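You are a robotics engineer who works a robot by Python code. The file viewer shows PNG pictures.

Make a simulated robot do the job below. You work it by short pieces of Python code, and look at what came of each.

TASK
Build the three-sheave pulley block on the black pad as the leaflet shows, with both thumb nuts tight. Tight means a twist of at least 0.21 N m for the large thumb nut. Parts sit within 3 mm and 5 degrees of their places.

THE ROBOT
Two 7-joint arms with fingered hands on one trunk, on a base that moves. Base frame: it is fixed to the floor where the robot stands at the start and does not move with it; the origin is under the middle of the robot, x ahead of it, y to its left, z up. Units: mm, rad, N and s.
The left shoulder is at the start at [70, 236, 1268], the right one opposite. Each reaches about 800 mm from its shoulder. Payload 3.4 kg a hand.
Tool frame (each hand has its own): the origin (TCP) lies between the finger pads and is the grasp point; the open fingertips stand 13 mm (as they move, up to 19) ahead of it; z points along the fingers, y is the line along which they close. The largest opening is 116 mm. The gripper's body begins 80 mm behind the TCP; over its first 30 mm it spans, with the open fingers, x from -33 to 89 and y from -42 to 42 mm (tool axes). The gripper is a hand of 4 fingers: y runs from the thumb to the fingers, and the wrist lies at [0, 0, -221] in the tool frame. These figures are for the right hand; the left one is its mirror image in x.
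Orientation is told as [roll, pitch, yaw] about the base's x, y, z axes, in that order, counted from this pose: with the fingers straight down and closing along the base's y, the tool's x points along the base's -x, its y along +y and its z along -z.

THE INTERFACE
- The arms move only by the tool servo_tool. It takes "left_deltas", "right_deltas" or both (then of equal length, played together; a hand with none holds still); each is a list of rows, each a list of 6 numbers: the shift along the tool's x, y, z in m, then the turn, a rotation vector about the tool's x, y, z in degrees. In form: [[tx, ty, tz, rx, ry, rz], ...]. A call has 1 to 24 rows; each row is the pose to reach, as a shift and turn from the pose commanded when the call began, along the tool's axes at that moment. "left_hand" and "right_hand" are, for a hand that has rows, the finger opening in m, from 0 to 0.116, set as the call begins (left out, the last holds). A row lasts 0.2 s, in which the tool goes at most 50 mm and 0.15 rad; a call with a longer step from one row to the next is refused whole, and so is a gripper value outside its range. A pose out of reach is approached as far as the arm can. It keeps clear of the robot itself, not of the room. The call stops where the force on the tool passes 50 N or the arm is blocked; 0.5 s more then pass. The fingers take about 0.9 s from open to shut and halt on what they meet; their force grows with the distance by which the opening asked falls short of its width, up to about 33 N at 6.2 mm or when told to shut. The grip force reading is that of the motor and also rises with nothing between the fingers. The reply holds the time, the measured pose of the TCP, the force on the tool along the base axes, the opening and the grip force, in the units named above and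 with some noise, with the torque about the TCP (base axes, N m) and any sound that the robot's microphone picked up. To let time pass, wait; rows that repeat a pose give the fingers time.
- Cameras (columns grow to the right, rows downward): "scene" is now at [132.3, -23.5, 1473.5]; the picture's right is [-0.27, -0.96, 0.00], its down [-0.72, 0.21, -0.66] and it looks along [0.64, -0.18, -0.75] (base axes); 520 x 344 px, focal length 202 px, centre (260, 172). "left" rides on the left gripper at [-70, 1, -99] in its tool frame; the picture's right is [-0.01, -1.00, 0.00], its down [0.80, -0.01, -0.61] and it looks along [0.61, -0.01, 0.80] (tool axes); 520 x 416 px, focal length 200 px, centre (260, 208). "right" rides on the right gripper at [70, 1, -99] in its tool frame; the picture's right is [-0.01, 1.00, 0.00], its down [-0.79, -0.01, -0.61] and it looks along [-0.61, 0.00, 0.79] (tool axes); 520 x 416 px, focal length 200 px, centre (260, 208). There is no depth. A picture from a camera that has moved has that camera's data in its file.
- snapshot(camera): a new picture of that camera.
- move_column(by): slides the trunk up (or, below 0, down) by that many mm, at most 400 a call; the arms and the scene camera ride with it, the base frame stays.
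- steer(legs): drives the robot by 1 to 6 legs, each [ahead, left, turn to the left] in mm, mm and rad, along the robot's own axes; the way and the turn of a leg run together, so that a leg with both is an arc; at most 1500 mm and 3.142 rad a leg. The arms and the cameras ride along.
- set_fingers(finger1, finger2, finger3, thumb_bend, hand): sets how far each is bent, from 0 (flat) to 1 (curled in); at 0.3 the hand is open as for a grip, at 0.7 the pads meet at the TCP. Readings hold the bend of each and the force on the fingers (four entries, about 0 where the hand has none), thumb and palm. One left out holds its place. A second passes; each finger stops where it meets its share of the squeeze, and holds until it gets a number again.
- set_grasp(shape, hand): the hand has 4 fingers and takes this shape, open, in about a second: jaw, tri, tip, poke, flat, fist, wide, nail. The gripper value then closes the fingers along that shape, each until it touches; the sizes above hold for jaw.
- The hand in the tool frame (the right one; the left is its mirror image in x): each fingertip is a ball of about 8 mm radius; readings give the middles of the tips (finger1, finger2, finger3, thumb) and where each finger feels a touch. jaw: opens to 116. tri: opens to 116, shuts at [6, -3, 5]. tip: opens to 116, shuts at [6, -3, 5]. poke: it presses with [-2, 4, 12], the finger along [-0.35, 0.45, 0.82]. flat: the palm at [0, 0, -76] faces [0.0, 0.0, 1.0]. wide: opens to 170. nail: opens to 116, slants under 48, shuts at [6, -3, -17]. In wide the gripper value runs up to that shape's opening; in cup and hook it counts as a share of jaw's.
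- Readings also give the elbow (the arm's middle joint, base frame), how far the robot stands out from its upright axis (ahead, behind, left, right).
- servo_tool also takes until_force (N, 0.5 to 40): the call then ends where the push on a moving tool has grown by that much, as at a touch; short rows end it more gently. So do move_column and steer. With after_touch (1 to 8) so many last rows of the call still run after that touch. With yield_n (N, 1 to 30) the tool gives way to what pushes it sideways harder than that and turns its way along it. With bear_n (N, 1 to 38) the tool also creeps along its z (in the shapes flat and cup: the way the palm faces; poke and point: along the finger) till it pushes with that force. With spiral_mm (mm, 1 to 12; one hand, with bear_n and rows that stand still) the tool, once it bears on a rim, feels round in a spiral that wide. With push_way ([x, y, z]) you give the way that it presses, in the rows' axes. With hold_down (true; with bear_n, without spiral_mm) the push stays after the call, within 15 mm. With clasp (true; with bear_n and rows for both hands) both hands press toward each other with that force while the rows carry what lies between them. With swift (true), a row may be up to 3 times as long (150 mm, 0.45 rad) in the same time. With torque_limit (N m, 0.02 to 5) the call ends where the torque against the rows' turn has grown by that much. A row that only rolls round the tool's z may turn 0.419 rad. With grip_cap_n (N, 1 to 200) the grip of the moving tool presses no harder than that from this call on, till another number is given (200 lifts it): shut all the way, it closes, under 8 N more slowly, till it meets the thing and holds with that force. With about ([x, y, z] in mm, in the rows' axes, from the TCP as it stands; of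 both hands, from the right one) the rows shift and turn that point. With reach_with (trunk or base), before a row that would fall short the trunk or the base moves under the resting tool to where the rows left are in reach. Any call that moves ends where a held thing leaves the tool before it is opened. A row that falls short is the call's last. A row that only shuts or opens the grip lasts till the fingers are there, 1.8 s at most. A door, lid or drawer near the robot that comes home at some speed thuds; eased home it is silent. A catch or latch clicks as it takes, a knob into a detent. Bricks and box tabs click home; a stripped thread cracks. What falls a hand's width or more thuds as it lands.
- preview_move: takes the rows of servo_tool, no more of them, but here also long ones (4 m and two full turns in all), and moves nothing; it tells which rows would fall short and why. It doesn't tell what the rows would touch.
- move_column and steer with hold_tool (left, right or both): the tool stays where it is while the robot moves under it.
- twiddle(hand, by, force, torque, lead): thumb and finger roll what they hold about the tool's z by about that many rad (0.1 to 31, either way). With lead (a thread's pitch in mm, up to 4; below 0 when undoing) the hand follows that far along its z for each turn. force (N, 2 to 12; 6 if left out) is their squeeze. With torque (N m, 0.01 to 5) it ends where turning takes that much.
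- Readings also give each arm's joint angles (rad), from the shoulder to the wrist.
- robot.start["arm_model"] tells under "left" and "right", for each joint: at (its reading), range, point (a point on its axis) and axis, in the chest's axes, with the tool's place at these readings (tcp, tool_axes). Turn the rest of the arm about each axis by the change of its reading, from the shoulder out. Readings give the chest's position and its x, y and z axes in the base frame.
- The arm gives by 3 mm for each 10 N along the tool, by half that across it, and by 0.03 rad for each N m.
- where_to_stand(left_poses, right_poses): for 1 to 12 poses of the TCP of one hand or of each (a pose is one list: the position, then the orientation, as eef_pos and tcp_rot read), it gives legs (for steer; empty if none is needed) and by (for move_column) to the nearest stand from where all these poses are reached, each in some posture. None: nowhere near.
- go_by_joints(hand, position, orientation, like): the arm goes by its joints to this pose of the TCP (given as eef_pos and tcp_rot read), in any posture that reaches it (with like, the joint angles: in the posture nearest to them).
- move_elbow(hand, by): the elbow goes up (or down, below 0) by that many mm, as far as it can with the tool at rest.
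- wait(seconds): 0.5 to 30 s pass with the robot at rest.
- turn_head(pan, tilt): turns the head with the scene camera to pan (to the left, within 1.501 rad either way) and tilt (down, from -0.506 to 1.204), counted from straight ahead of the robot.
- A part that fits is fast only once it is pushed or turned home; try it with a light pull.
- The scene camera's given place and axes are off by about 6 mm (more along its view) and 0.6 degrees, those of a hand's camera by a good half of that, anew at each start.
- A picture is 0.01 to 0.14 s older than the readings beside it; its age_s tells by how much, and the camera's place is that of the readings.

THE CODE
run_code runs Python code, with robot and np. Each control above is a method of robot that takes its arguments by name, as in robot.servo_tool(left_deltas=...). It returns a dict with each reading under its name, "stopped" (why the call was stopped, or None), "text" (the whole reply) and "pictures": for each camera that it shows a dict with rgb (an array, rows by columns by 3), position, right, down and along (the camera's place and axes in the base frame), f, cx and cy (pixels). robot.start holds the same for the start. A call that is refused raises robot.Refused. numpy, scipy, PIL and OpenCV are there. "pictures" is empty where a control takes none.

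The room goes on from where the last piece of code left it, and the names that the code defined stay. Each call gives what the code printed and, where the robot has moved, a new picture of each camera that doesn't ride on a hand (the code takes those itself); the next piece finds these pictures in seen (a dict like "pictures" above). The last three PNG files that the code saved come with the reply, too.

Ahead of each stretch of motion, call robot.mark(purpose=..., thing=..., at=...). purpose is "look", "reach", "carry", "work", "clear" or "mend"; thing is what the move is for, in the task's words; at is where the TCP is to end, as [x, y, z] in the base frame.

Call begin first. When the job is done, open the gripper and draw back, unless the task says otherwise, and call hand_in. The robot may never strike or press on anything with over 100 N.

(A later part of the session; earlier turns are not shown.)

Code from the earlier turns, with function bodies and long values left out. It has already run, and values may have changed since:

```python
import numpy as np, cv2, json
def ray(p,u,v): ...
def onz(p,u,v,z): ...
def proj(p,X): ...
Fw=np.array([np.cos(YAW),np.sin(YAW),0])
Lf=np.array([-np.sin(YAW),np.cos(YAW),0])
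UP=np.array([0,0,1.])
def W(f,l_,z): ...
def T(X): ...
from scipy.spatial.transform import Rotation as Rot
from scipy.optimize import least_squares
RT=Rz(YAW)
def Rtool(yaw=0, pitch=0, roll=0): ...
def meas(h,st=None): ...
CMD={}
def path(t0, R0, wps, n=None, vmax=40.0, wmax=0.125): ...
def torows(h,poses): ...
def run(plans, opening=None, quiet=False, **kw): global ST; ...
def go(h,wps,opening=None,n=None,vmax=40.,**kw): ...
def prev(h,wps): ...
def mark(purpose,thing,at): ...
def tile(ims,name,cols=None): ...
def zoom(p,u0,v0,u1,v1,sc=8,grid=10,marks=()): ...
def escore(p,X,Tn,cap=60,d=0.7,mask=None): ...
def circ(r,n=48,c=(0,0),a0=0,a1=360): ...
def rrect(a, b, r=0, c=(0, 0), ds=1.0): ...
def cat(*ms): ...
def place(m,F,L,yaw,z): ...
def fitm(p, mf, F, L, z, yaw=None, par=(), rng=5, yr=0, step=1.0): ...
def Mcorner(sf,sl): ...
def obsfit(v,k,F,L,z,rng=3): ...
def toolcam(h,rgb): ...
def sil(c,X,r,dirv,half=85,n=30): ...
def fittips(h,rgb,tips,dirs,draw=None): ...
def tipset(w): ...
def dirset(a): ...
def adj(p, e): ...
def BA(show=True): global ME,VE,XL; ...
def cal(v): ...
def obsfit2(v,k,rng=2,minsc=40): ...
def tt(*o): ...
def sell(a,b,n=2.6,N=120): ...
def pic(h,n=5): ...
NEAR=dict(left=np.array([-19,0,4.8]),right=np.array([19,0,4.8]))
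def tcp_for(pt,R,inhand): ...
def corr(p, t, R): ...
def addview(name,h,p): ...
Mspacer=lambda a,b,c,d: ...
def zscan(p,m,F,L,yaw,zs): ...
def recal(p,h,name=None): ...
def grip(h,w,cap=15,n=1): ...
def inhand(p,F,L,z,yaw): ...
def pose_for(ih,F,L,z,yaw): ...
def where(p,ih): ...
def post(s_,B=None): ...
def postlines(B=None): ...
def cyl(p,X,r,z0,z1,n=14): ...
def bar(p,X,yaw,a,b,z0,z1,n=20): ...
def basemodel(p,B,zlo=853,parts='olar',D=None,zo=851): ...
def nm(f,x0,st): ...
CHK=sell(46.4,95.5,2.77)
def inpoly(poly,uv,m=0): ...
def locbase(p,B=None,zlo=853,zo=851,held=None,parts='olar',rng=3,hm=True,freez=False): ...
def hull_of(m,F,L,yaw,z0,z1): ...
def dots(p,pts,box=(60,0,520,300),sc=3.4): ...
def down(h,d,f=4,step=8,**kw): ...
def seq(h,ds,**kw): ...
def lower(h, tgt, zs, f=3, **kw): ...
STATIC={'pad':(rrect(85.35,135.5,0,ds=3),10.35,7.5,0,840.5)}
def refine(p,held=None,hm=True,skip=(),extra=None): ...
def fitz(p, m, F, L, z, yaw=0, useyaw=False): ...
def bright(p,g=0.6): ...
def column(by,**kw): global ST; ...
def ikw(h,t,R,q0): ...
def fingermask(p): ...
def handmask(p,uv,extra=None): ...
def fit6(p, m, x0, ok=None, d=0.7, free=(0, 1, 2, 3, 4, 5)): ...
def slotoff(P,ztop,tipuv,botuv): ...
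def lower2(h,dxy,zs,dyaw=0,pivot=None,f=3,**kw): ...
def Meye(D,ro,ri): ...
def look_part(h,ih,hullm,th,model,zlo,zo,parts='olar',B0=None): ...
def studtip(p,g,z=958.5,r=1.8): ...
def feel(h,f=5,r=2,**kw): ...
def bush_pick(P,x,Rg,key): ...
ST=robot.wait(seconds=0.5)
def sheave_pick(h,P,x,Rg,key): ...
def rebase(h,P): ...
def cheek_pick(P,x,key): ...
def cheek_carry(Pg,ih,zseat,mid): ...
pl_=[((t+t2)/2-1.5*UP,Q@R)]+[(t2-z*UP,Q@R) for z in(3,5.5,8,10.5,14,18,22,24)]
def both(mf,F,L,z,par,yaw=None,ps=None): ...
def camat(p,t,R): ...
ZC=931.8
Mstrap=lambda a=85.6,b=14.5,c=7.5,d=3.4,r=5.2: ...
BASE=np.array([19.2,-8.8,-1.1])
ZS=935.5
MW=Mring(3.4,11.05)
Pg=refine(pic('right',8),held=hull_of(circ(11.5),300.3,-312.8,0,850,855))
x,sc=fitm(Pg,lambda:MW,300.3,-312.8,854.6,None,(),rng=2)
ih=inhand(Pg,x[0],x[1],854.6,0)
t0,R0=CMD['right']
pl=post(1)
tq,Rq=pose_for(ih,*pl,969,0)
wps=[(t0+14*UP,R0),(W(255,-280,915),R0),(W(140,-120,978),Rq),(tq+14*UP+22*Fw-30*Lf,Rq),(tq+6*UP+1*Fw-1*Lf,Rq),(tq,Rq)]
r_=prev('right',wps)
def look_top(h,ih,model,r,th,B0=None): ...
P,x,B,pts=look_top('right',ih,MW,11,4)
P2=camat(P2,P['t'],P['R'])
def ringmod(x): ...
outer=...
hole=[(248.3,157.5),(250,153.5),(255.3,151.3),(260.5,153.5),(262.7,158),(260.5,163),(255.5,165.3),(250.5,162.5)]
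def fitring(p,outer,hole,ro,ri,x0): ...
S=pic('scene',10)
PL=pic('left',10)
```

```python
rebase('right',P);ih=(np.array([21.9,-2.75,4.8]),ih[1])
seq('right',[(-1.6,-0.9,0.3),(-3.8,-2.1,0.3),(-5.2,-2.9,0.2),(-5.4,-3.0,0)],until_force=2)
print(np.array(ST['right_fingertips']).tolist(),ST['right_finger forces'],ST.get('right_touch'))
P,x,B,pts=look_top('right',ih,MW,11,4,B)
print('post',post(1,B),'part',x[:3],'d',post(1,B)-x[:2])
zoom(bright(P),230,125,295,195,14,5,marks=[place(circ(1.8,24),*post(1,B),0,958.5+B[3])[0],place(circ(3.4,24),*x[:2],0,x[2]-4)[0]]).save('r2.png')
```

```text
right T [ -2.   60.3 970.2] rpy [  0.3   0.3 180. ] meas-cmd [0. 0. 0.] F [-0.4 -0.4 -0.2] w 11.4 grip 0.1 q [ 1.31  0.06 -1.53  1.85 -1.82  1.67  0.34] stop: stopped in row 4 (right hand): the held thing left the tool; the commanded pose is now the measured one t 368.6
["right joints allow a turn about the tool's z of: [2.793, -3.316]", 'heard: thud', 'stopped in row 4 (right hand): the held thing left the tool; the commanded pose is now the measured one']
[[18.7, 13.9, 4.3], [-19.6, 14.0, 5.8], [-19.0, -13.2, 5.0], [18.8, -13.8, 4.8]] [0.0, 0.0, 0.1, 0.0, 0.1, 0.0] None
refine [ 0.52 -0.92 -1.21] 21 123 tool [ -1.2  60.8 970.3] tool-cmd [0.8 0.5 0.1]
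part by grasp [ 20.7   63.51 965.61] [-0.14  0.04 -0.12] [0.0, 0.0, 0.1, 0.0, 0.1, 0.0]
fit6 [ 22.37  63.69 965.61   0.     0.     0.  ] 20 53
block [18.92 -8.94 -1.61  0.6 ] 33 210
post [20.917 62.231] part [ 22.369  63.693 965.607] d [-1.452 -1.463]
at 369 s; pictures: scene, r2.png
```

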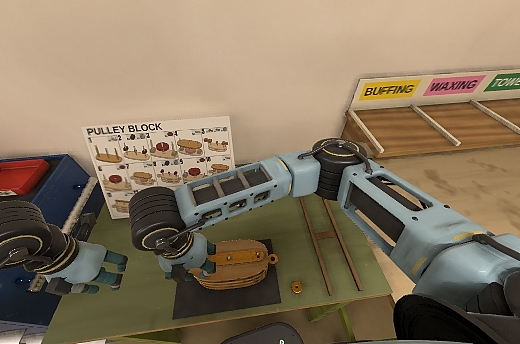

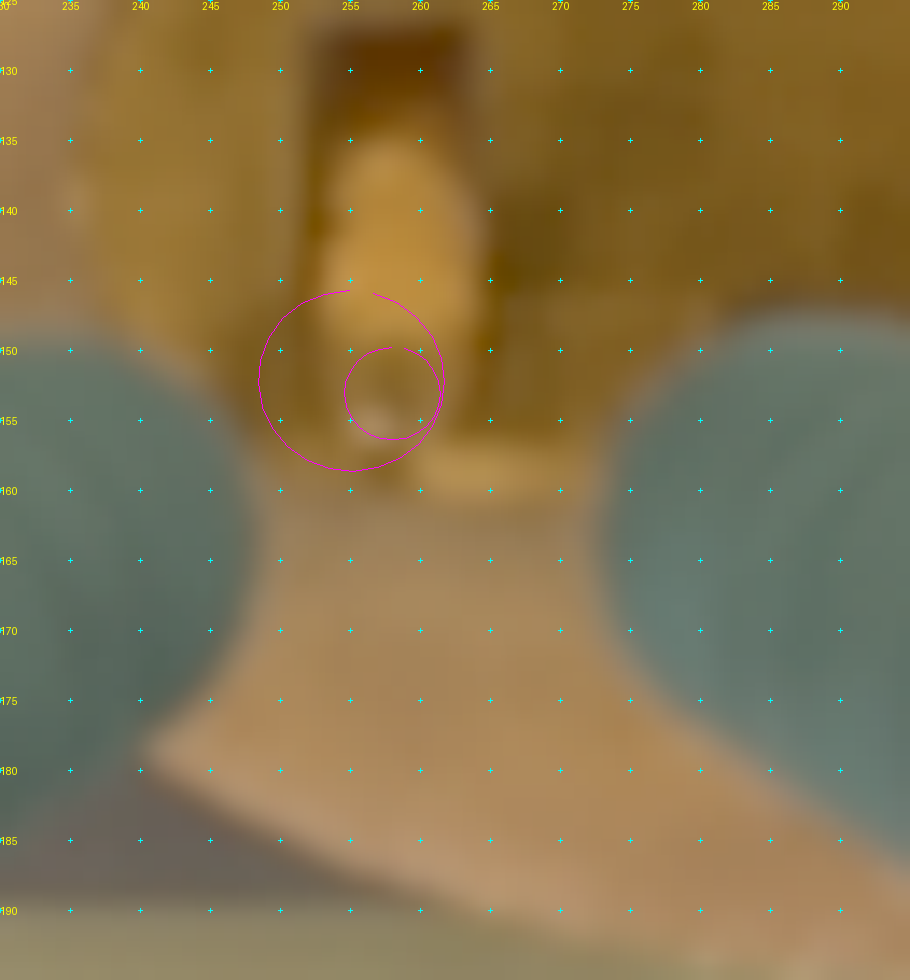

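```python
zoom(P,0,0,520,416,3,0).save('r.png')
S=pic('scene',10);zoom(S,30,130,410,344,4.5,0).save('s.png')
PL=pic('left',10);zoom(PL,0,0,520,416,3,0).save('l.png')
```

```text
at 369 s; pictures: r.png, s.png, l.png
```

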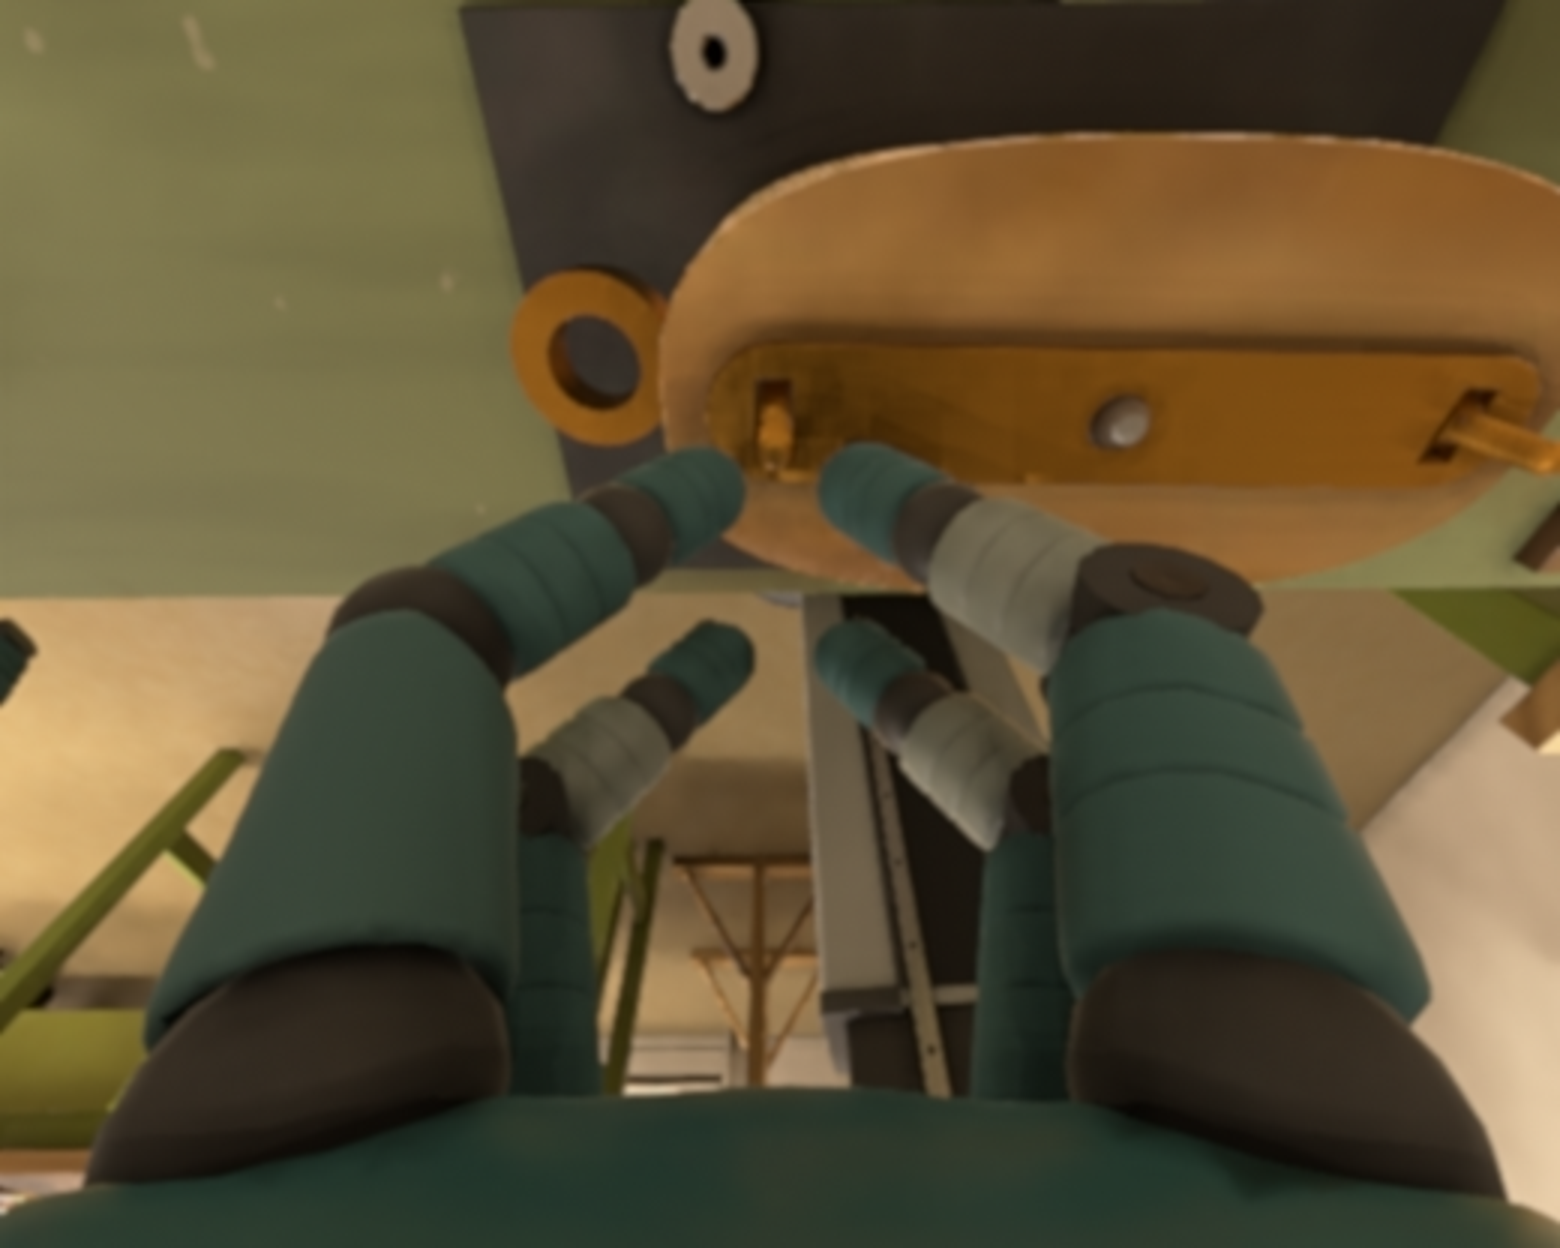

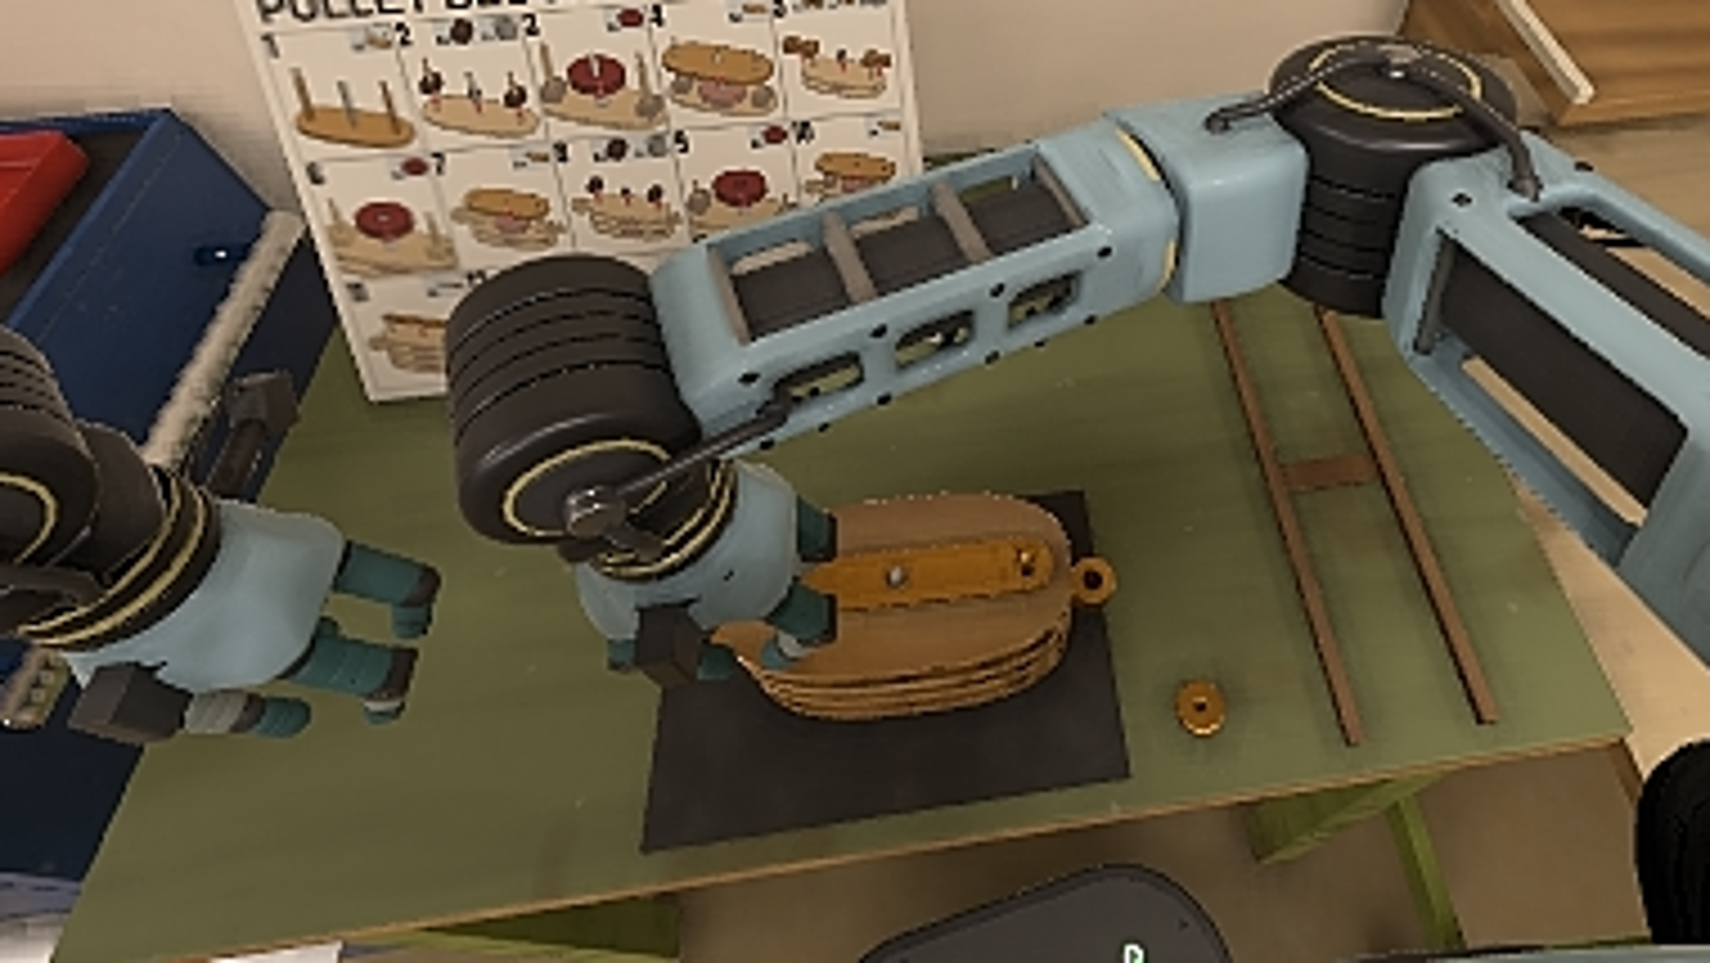

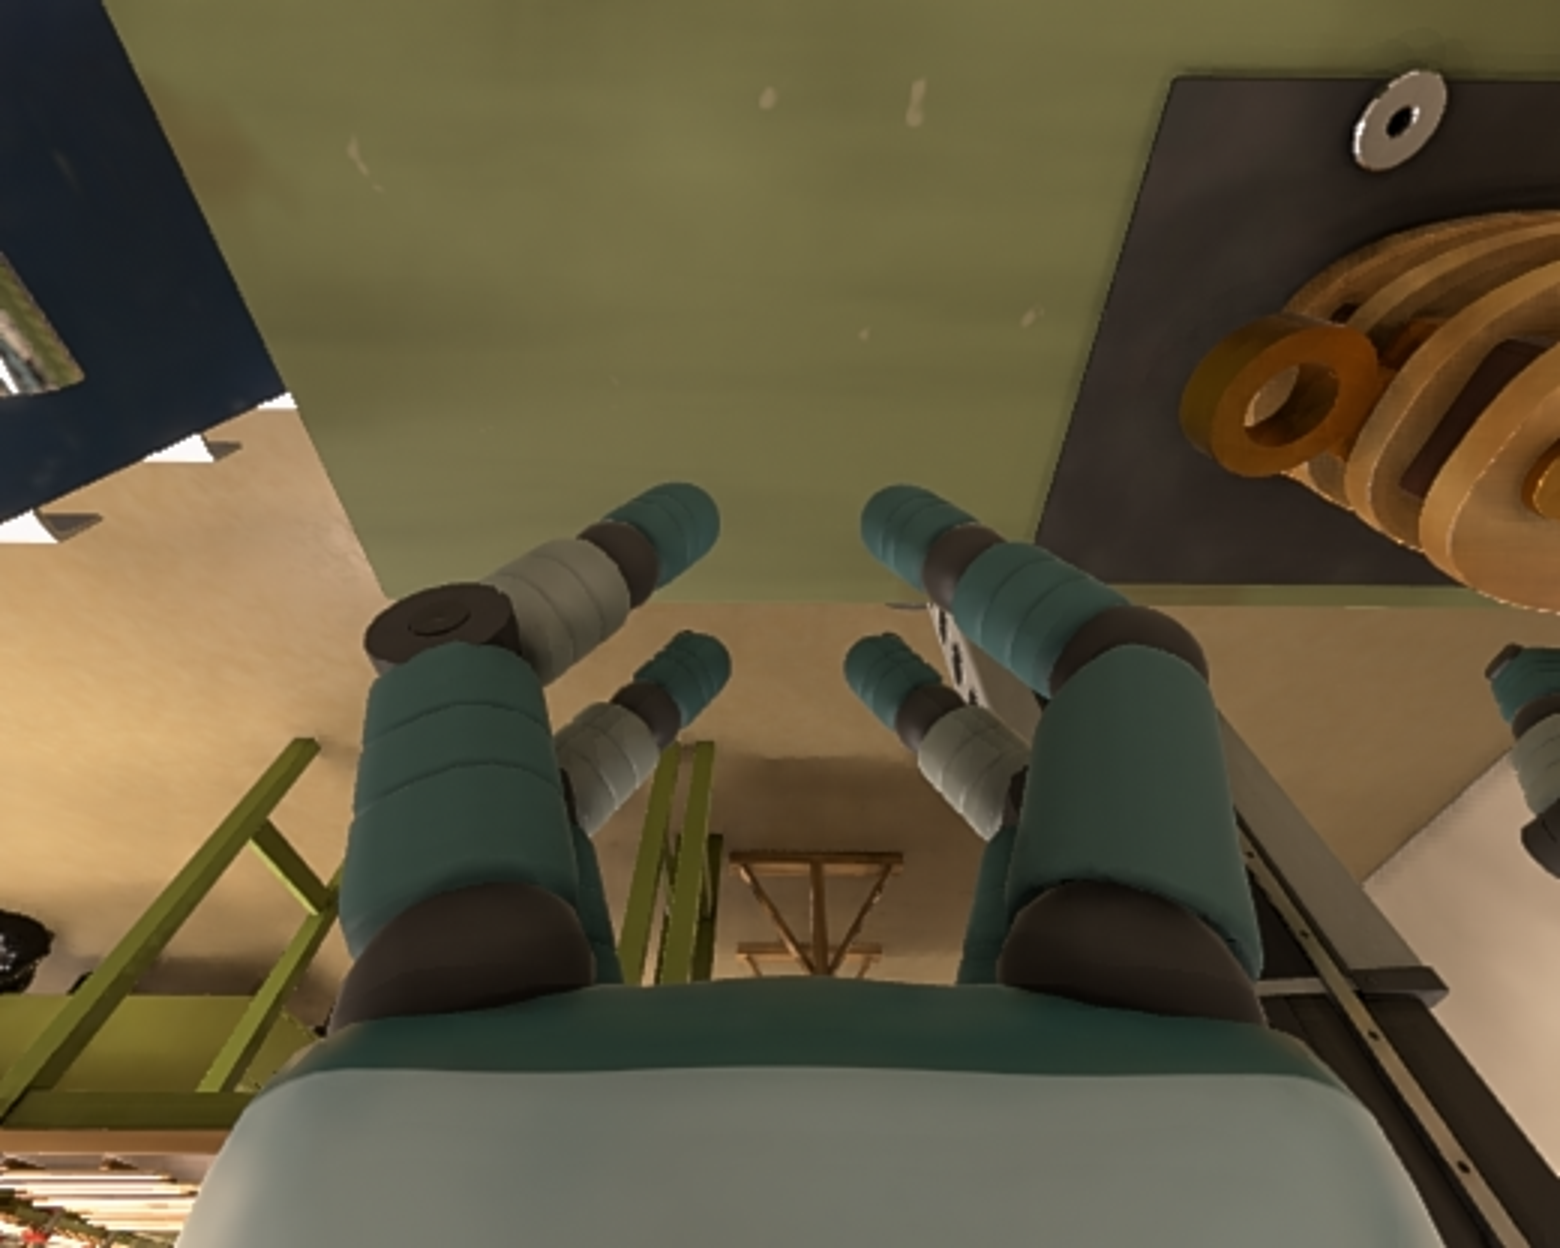

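```python
PLr=refine(PL)
print(tt((P,715/3,52/3),(PLr,1400/3,120/3)))
xw,sc=fitm(P,lambda:MW,*T(onz(P,715/3,52/3,845))[:2],845,None,(),rng=2);print(xw,sc)
xw2,sc=fitm(PLr,lambda:MW,*T(onz(PLr,1400/3,120/3,845))[:2],845,None,(),rng=2);print(xw2,sc)
def boxedges(t,R,xr,yr,zr):
    c=np.array([[x,y,z] for x in xr for y in yr for z in zr],float);E=[]
    for i in range(8):
        for j in range(i+1,8):
            if (c[i]!=c[j]).sum()==1: E.append(np.array([t+R@c[i],t+R@c[j]]))
    return E
tl,Rl=meas('left');tr,Rr=meas('right')
E=boxedges(tl,Rl,(33,65),(-12,12),(-125,-95))+boxedges(tr,Rr,(-33,-65),(-12,12),(-125,-95))
tile([zoom(S,35,255,105,305,12,10,marks=E),zoom(S,150,245,220,295,12,10,marks=E)],'s.png')
co=place(CHK,*BASE,0)[0];co=np.array([T(c) for c in co])
for l in (20,40,55,65,75,80,85): 
    m=(abs(co[:,1]-l)<3)&(co[:,0]>19);print(l,co[m][:,0].max().round(1) if m.any() else None)
```

```text
refine [ 0.17 -0.19 -0.48] 50 121 tool [  0.5 250.9 969.4] tool-cmd [ 0.5  0.9 -0.6]
(array([ 86.2,  76.8, 845.3]), [[0.0, -0.7], [-0.4, 0.6]])
[85.477 77.105 -0.003] 59.805381535413524
[86.142 76.416  0.015] 79.35593405563179
20 65.5
40 63.6
55 61.2
65 57.3
75 51.3
80 48.6
85 42.4
at 369 s; pictures: s.png
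```

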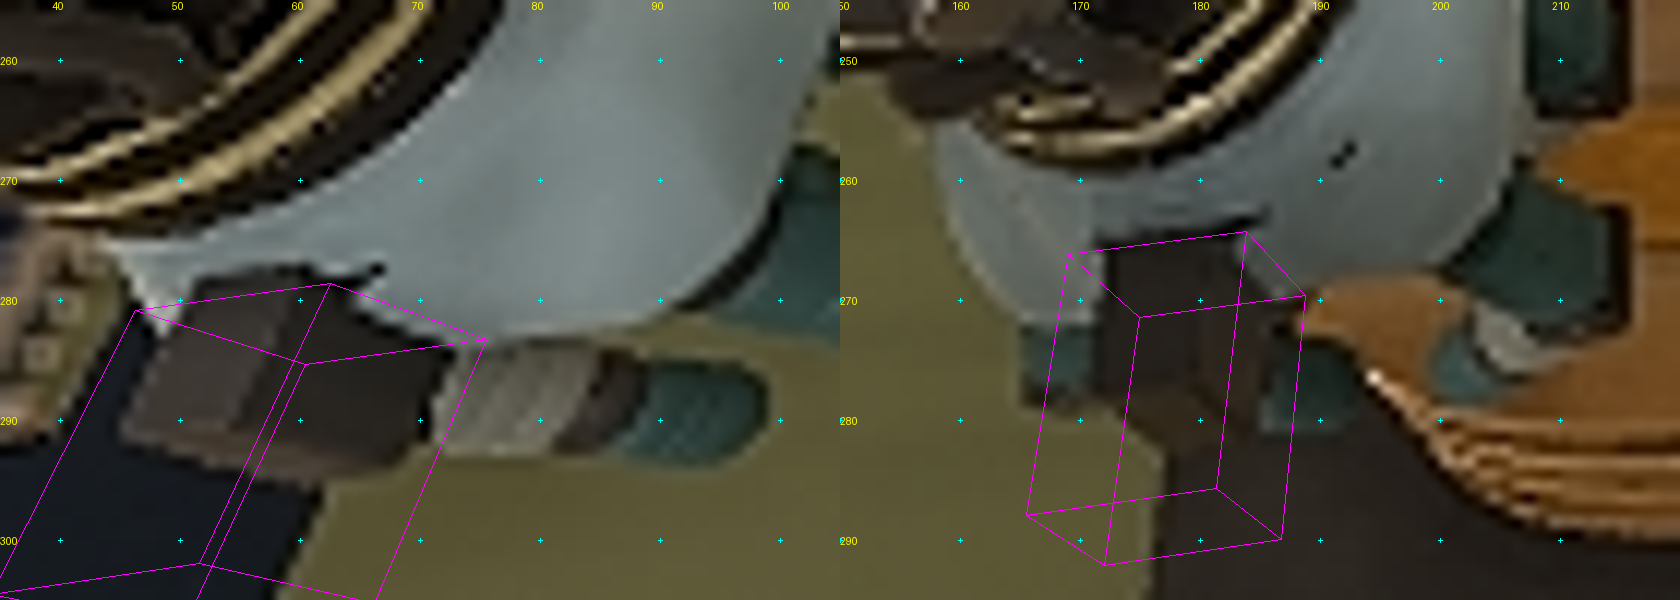

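```python
FAR={'left':np.array([19.,0,4.8]),'right':np.array([-19.,0,4.8])}
STATIC['w1']=(MW,86.0,76.7,0,845.0)
Rl_=Rtool(-4);hl_=W(105.5,75.4,888)
mark('mend','washer',hl_-40*UP)
ST=robot.set_grasp(shape='nail',hand='left');print(ST['text'])
rebase('right',P);rebase('left',PLr)
t0,R0=CMD['right'];Rg=Rtool(180);hv=tcp_for(W(300.4,-368,890),Rg,NEAR['right'])
wr=[(t0+16*UP+4*Fw,R0),(W(70,-40,992),Rg),(W(210,-270,950),Rg),(hv+14*UP+8*Lf-6*Fw,Rg),(hv,Rg)]
tl,Rl=CMD['left']
wl=[(W(70,205,955),Rtool(-2)),(hl_+22*UP+25*Lf+3*Fw,Rl_),(hl_,Rl_)]
assert 'every row' in prev('right',wr)['text'];assert 'every row' in prev('left',wl)['text']
pr_=path(t0,R0,wr);pl_=path(tl,Rl,wl,n=10);print(len(pr_),len(pl_))
pl_=[(tl,Rl)]*(len(pr_)-len(pl_))+pl_
run({'right':pr_,'left':pl_},{'right':35,'left':32})
PL=refine(pic('left',8));print(PL['tips'],ST['left_width'])
zoom(PL,60,0,460,330,3.6,0).save('l.png')
```

```text
clock: 369.5
left_eef_pos: [677.6, 153.4, 968.9]
left_tcp_rot: [-0.004, -0.002, -0.367]
left_ft_force: [-0.3, 0.5, -0.1]
left_ft_torque: [0.0, 0.04, 0.02]
left_width: 115.0
left_grip_force: 0.1
left_shape: nail
left_bend: [0.31, 0.31, 0.31, 0.3]
left_finger forces: [0.0, 0.1, 0.1, 0.0, 0.1, 0.1]
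left_fingertips: [[-18.4, 65.1, 5.5], [18.6, 64.6, 4.3], [18.8, -64.3, 4.5], [-17.8, -64.7, 5.0]]
left_joint angles: [1.585, 1.4, -1.772, 2.382, -1.707, 1.436, -0.721]
left_elbow: [543.3, 423.5, 1235.8]
right_eef_pos: [606.2, -23.1, 970.4]
right_tcp_rot: [0.005, 0.006, 2.769]
right_ft_force: [0.4, 0.3, 0.8]
right_ft_torque: [-0.01, 0.03, -0.02]
right_width: 12.1
right_grip_force: 0.2
right_shape: jaw
right_bend: [0.66, 0.66, 0.66, 0.66]
right_finger forces: [0.1, 0.1, 0.0, 0.0, 0.1, 0.0]
right_fingertips: [[18.7, 13.9, 4.3], [-19.6, 14.0, 5.8], [-19.0, -13.2, 5.0], [18.8, -13.8, 4.8]]
right_joint angles: [1.316, 0.063, -1.529, 1.85, -1.815, 1.67, 0.342]
right_elbow: [567.8, -321.2, 1173.1]
trunk travel left (down, up): [-746.0, 194.0]
robot x, y, heading: [288.9, -28.0, -0.23]
stands out: [432.0, 263.0, 568.0, 294.0]
chest position: [292.1, -28.4, 1240.7]
chest axes: [[0.9742, -0.2255, -0.0022], [0.2255, 0.9742, -0.0014], [0.0025, 0.0009, 1.0]]
head pan, tilt: [-0.278, 0.845]
every row is in reach
right fingertips at the last pose, as now bent (base frame): [[727.0, -546.0, 891.0], [691.0, -532.0, 891.0], [701.0, -507.0, 891.0], [737.0, -520.0, 891.0]]
left hand would fall short: row 7, 8 (row 7: the arm would meet the other arm; short by 20.0 mm and 0.0 rad; the last pose is in reach with the trunk moved by -50.0 mm; with reach_with the robot looks for a place from which the rows are in reach)
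left fingertips at the last pose, as now bent (base frame): [[755.0, 2.0, 883.0], [721.0, 18.0, 883.0], [666.0, -98.0, 883.0], [699.0, -115.0, 883.0]]
Traceback (most recent call last):
  File "code144", line 11, in <module>
    assert 'every row' in prev('right',wr)['text'];assert 'every row' in prev('left',wl)['text']
                                                          ^^^^^^^^^^^^^^^^^^^^^^^^^^^^^^^^^^^^^^
AssertionError
at 370 s; pictures: scene
```

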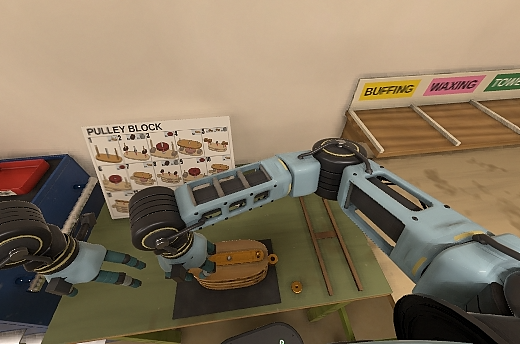

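```python
pr_=path(t0,R0,wr);pl_=path(tl,Rl,wl,n=10);print(len(pr_),len(pl_))
pl_=[(tl,Rl)]*(len(pr_)-len(pl_))+pl_
r_=robot.preview_move(right_deltas=torows('right',pr_),left_deltas=torows('left',pl_));print(r_['text'])
assert 'short' not in r_['text']
run({'right':pr_,'left':pl_},{'right':35,'left':32})
PL=refine(pic('left',8));print(PL['tips'],ST['left_width'])
zoom(PL,60,0,460,330,3.6,0).save('l.png')
```

```text
16 10
every row is in reach
left fingertips at the last pose, as now bent (base frame): [[755.0, 2.0, 883.0], [721.0, 18.0, 883.0], [666.0, -98.0, 883.0], [699.0, -115.0, 883.0]]
right fingertips at the last pose, as now bent (base frame): [[727.0, -546.0, 891.0], [691.0, -532.0, 891.0], [701.0, -507.0, 891.0], [737.0, -520.0, 891.0]]
right T [ 282.8 -368.5  894.7] rpy [  0.1   0.3 180. ] meas-cmd [ 1.4 -0.5 -0.1] F [-0.5  0.1 -0.4] w 34.9 grip 0.0 q [ 1.19  1.   -1.4   1.32 -1.74  1.37 -1.11] stop: None t 374.2
left T [104.5  73.9 887.6] rpy [ 0.1  0.1 -4. ] meas-cmd [-1.  -1.5 -0.4] F [-0.2 -0.1  0.2] w 31.9 grip 0.1 q [ 1.4   0.54 -1.79  1.83 -1.79  1.32 -0.45] stop: None t 374.2
["left joints allow a turn about the tool's z of: [2.443, -3.491]", "right joints allow a turn about the tool's z of: [4.014, -1.745]"]
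refine [-0.24 -1.48 -0.74] 49 290 tool [104.7  73.2 887.2] tool-cmd [-0.8 -2.2 -0.8]
[[-19.1  24.2 -18.2]
 [ 19.3  24.3 -18.1]
 [ 19.6 -24.8 -18.5]
 [-17.6 -24.  -18.2]] 31.9
at 374 s; pictures: scene, l.png
```

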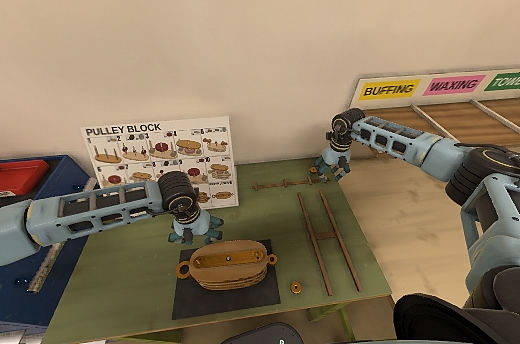

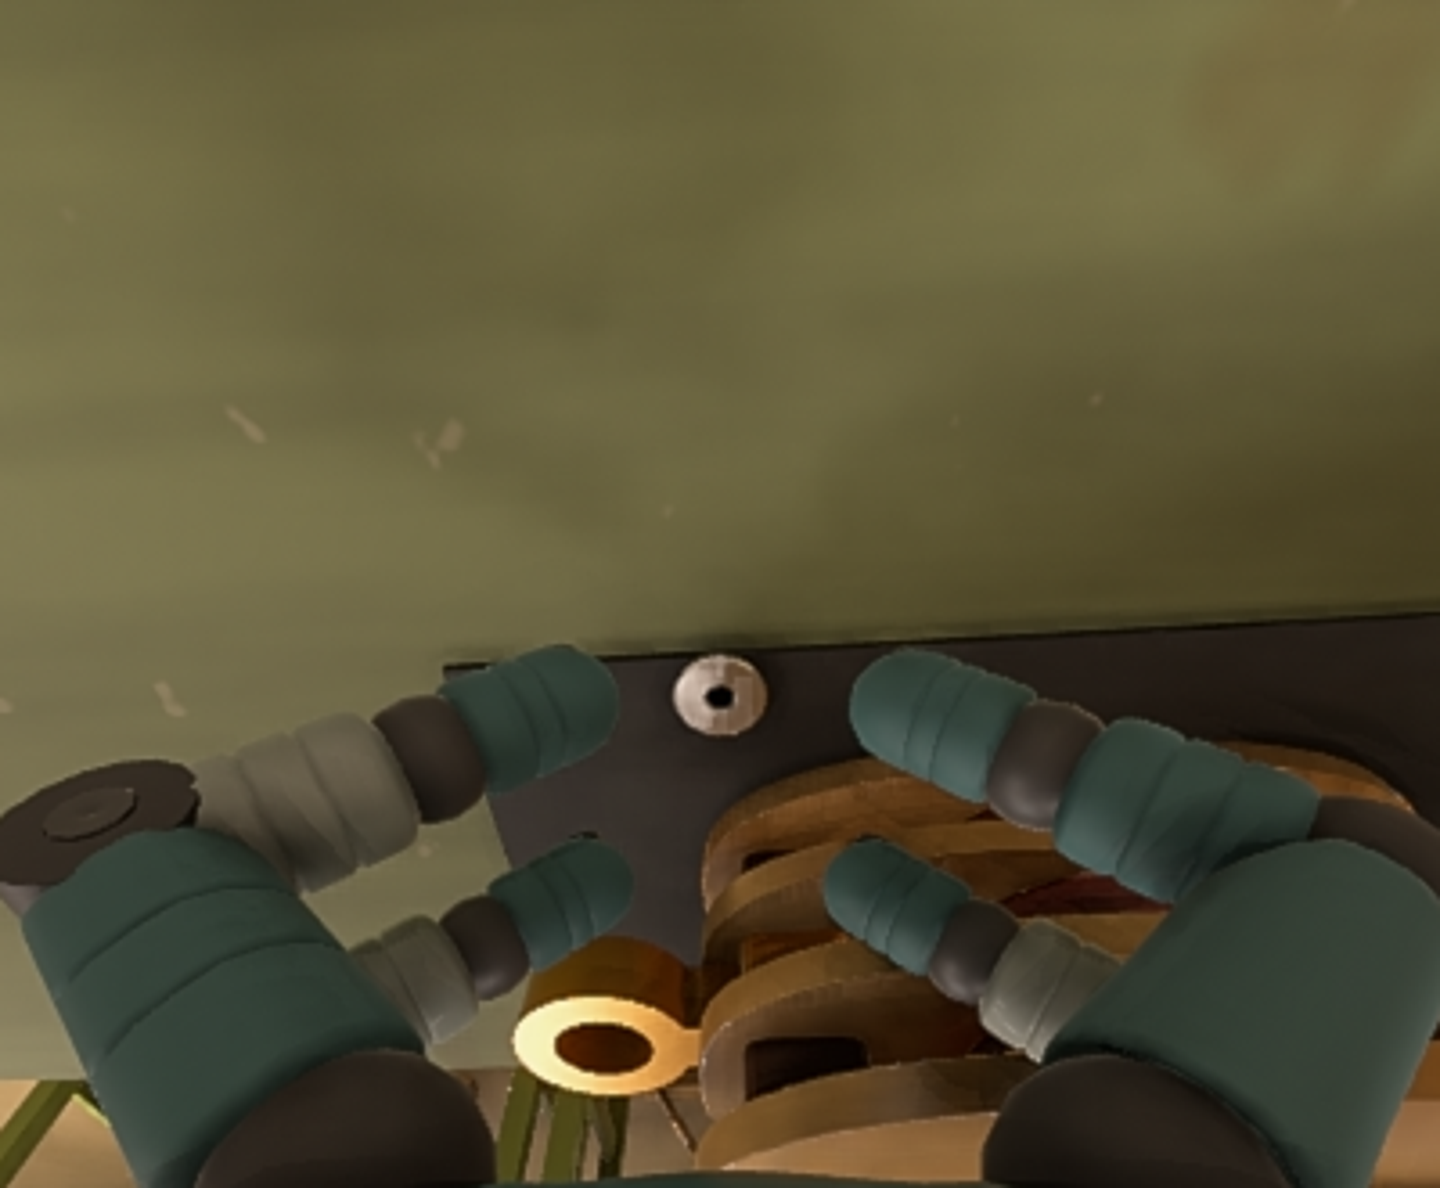

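```python
PL=refine(pic('left',12))
x,sc=fitm(PL,lambda:MW,86,76.7,845,None,(),rng=2);print(x,sc)
zoom(bright(PL),180,170,350,275,9,5).save('l.png')
S=pic('scene',12);zoom(S,160,200,235,260,16,5).save('s.png')
print(ST['left_bend'])
```

```text
refine [-0.24 -1.48 -0.72] 49 290 tool [104.7  73.2 887.2] tool-cmd [-0.8 -2.2 -0.8]
[85.806 76.777 -0.003] 84.95531311418446
[0.63, 0.62, 0.63, 0.48]
at 374 s; pictures: l.png, s.png
```

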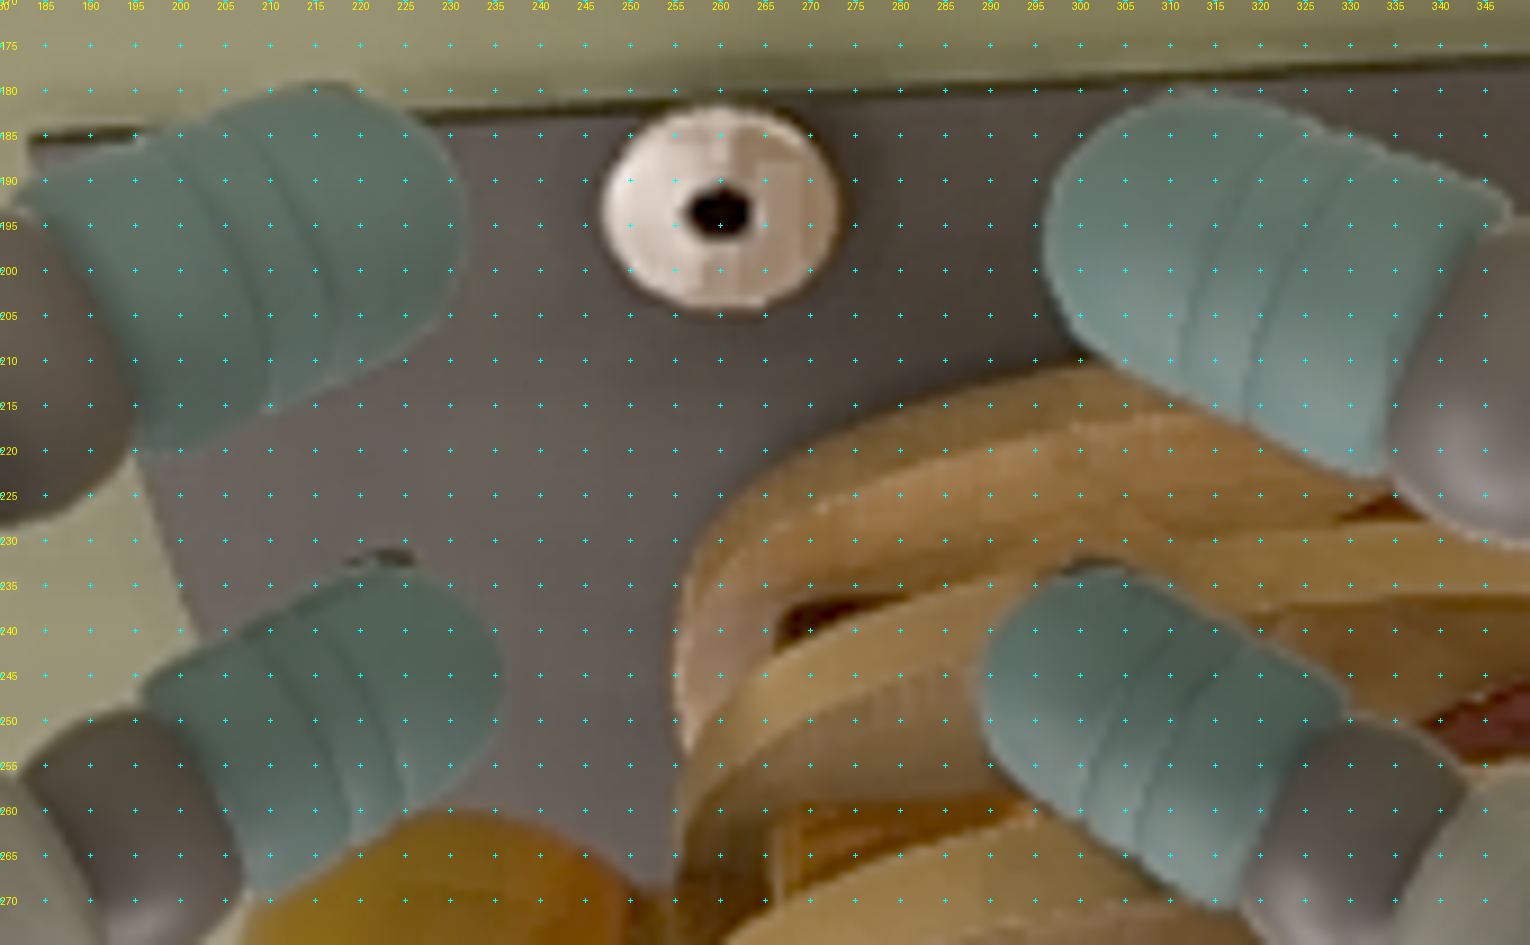

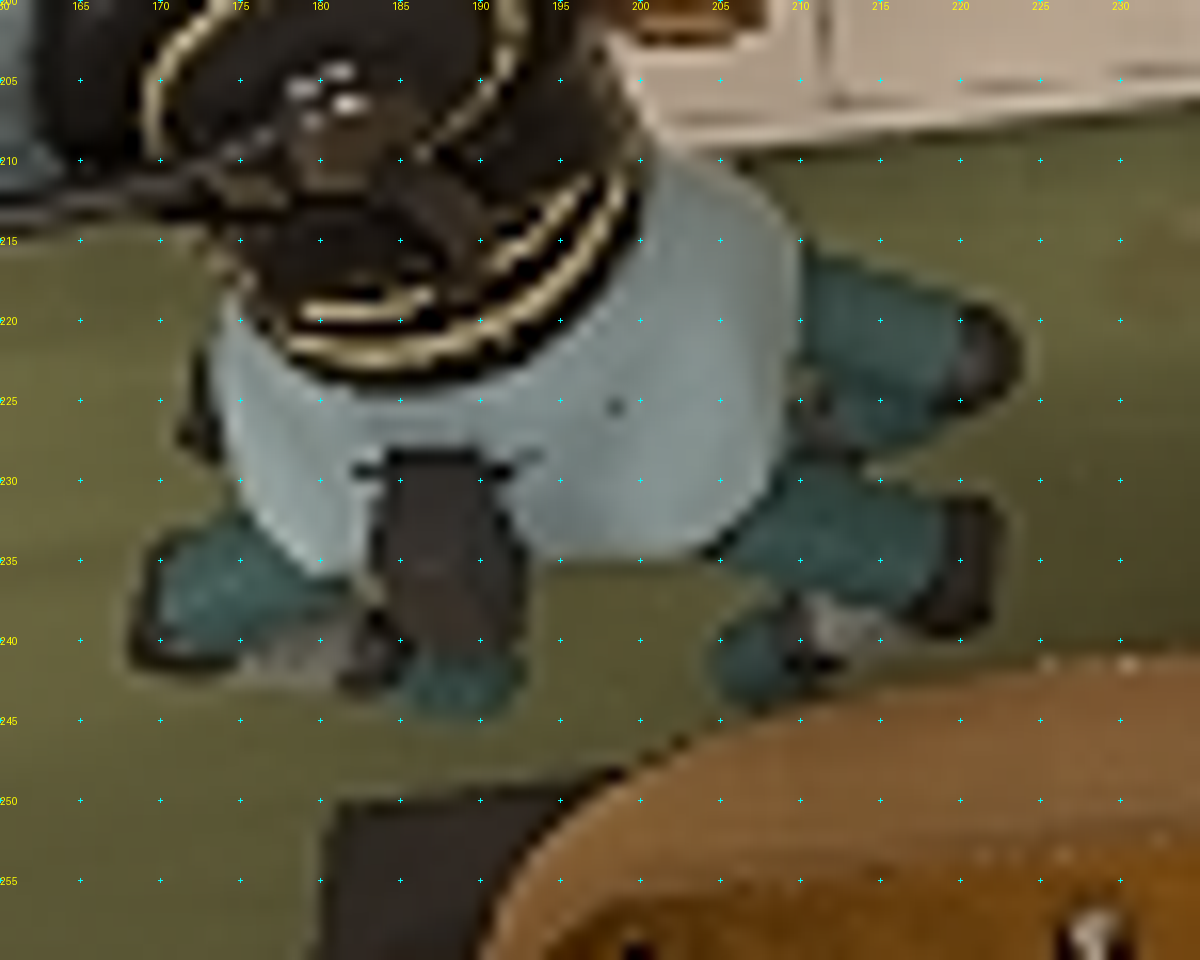

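```python
rebase('left',PL)
Rl_=Rtool(-1.5);NF=np.array([19.45,-0.2,-18.2])
tg=tcp_for(W(85.8,76.8,856),Rl_,NF);print(T(tg));t0=CMD['left'][0];D=t0[2]-tg[2]
run({'left':[(np.r_[t0[:2]+(tg[:2]-t0[:2])*min(1,2.5*u)*0.9,t0[2]-D*u],Rl_) for u in(.1,.2,.3,.4,.5,.6,.7,.8,.89,.96,1)]},until_force=3)
PL=refine(pic('left',10))
x,sc=fitm(PL,lambda:MW,86,76.7,845,None,(),rng=2);print(x,sc,inhand(PL,x[0],x[1],845,0)[0],PL['tips'])
xz,sc=fitz(PL,MW,x[0],x[1],845);print(xz,inhand(PL,*xz,0)[0])
zoom(bright(PL),180,170,350,275,9,5).save('l.png')
```

```text
[105.249  76.491 837.8  ]
left T [104.7  77.3 837.3] rpy [ 0.1 -0.2 -1.7] meas-cmd [-0.5  1.2 -0.5] F [ 0.1 -0.4  0.2] w 31.9 grip 0.0 q [ 1.32  0.52 -1.84  1.74 -1.88  1.23 -0.43] stop: None t 377.0
["left joints allow a turn about the tool's z of: [2.618, -4.014]"]
refine [-0.8  -0.74 -1.1 ] 56 161 tool [105.1  77.4 836.6] tool-cmd [-0.1  1.2 -1.2]
[85.703 76.762  0.002] 75.47987665887841 [19.356 -1.141 -8.428] [[-19.1  24.2 -18.2]
 [ 19.3  24.3 -18.1]
 [ 19.6 -24.8 -18.5]
 [-17.6 -24.  -18.2]]
[ 85.397  76.753 844.681] [19.663 -1.16  -8.111]
at 377 s; pictures: scene, l.png
```

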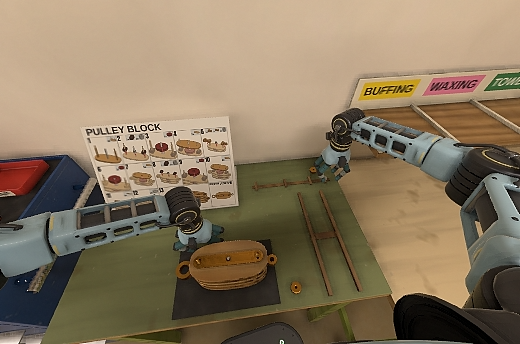

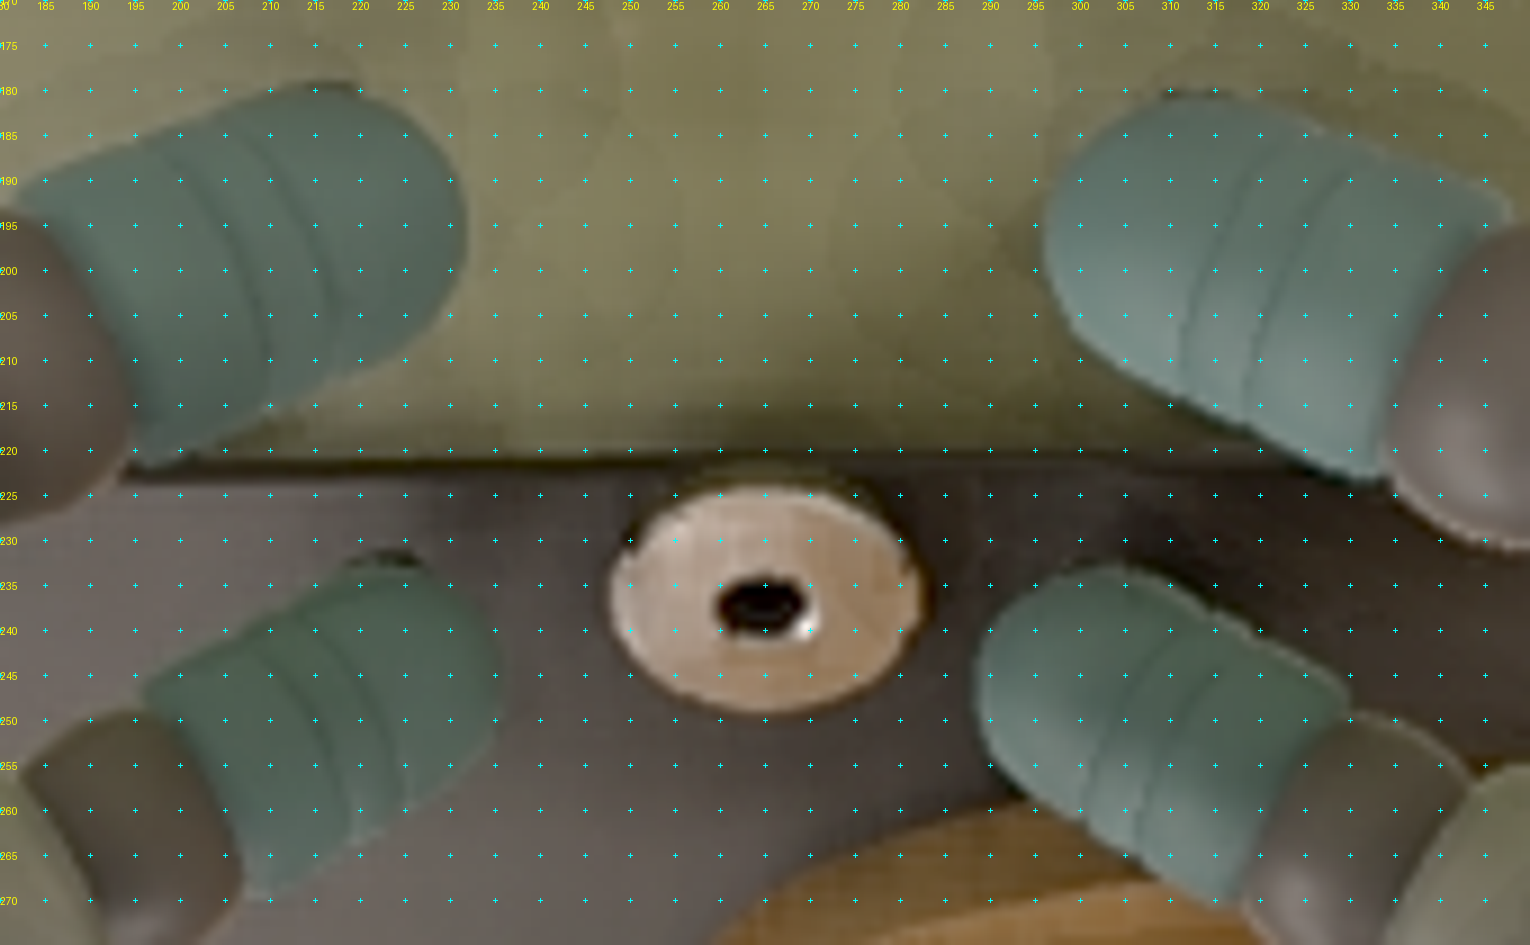

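```python
t0,R0=CMD['left']
run({'left':[(t0+RT@np.array([0,-0.5,-1.]),R0),(t0+RT@np.array([0,-0.7,-2.]),R0),(t0+RT@np.array([0,-0.7,-2.]),R0)]},bear_n=3)
print(ST['left_fingertips'],ST['left_finger forces'],ST.get('left_touch'))
PL=refine(pic('left',10))
x,sc=fitm(PL,lambda:MW,86,76.7,845,None,(),rng=2);print(x,sc,inhand(PL,x[0],x[1],845,0)[0],PL['tips'])
zoom(bright(PL),180,170,350,275,9,5).save('l.png')
```

```text
left T [105.7  77.6 835.9] rpy [ 0.1 -0.2 -1.7] meas-cmd [0. 0. 0.] F [-0.4  0.7  2.3] w 31.9 grip 0.1 q [ 1.31  0.51 -1.84  1.73 -1.88  1.22 -0.44] stop: None t 377.9
["left joints allow a turn about the tool's z of: [2.618, -4.014]"]
[[-19.1, 24.2, -18.2], [19.3, 24.3, -18.1], [19.6, -24.8, -18.5], [-17.6, -24.0, -18.2]] [0.0, 1.8, 1.5, 0.0, 0.1, 0.1] [None, [20.4, 22.4, -8.9], [19.4, -22.9, -8.3], None]
refine [-0.47 -0.31 -0.11] 54 159 tool [105.4  77.1 833.2] tool-cmd [-0.3 -0.6 -2.7]
[85.712 76.725  0.011] 72.70540468857381 [ 19.644  -0.825 -11.911] [[-19.1  24.2 -18.2]
 [ 19.3  24.3 -18.1]
 [ 19.6 -24.8 -18.5]
 [-17.6 -24.  -18.2]]
at 378 s; pictures: scene, l.png
```

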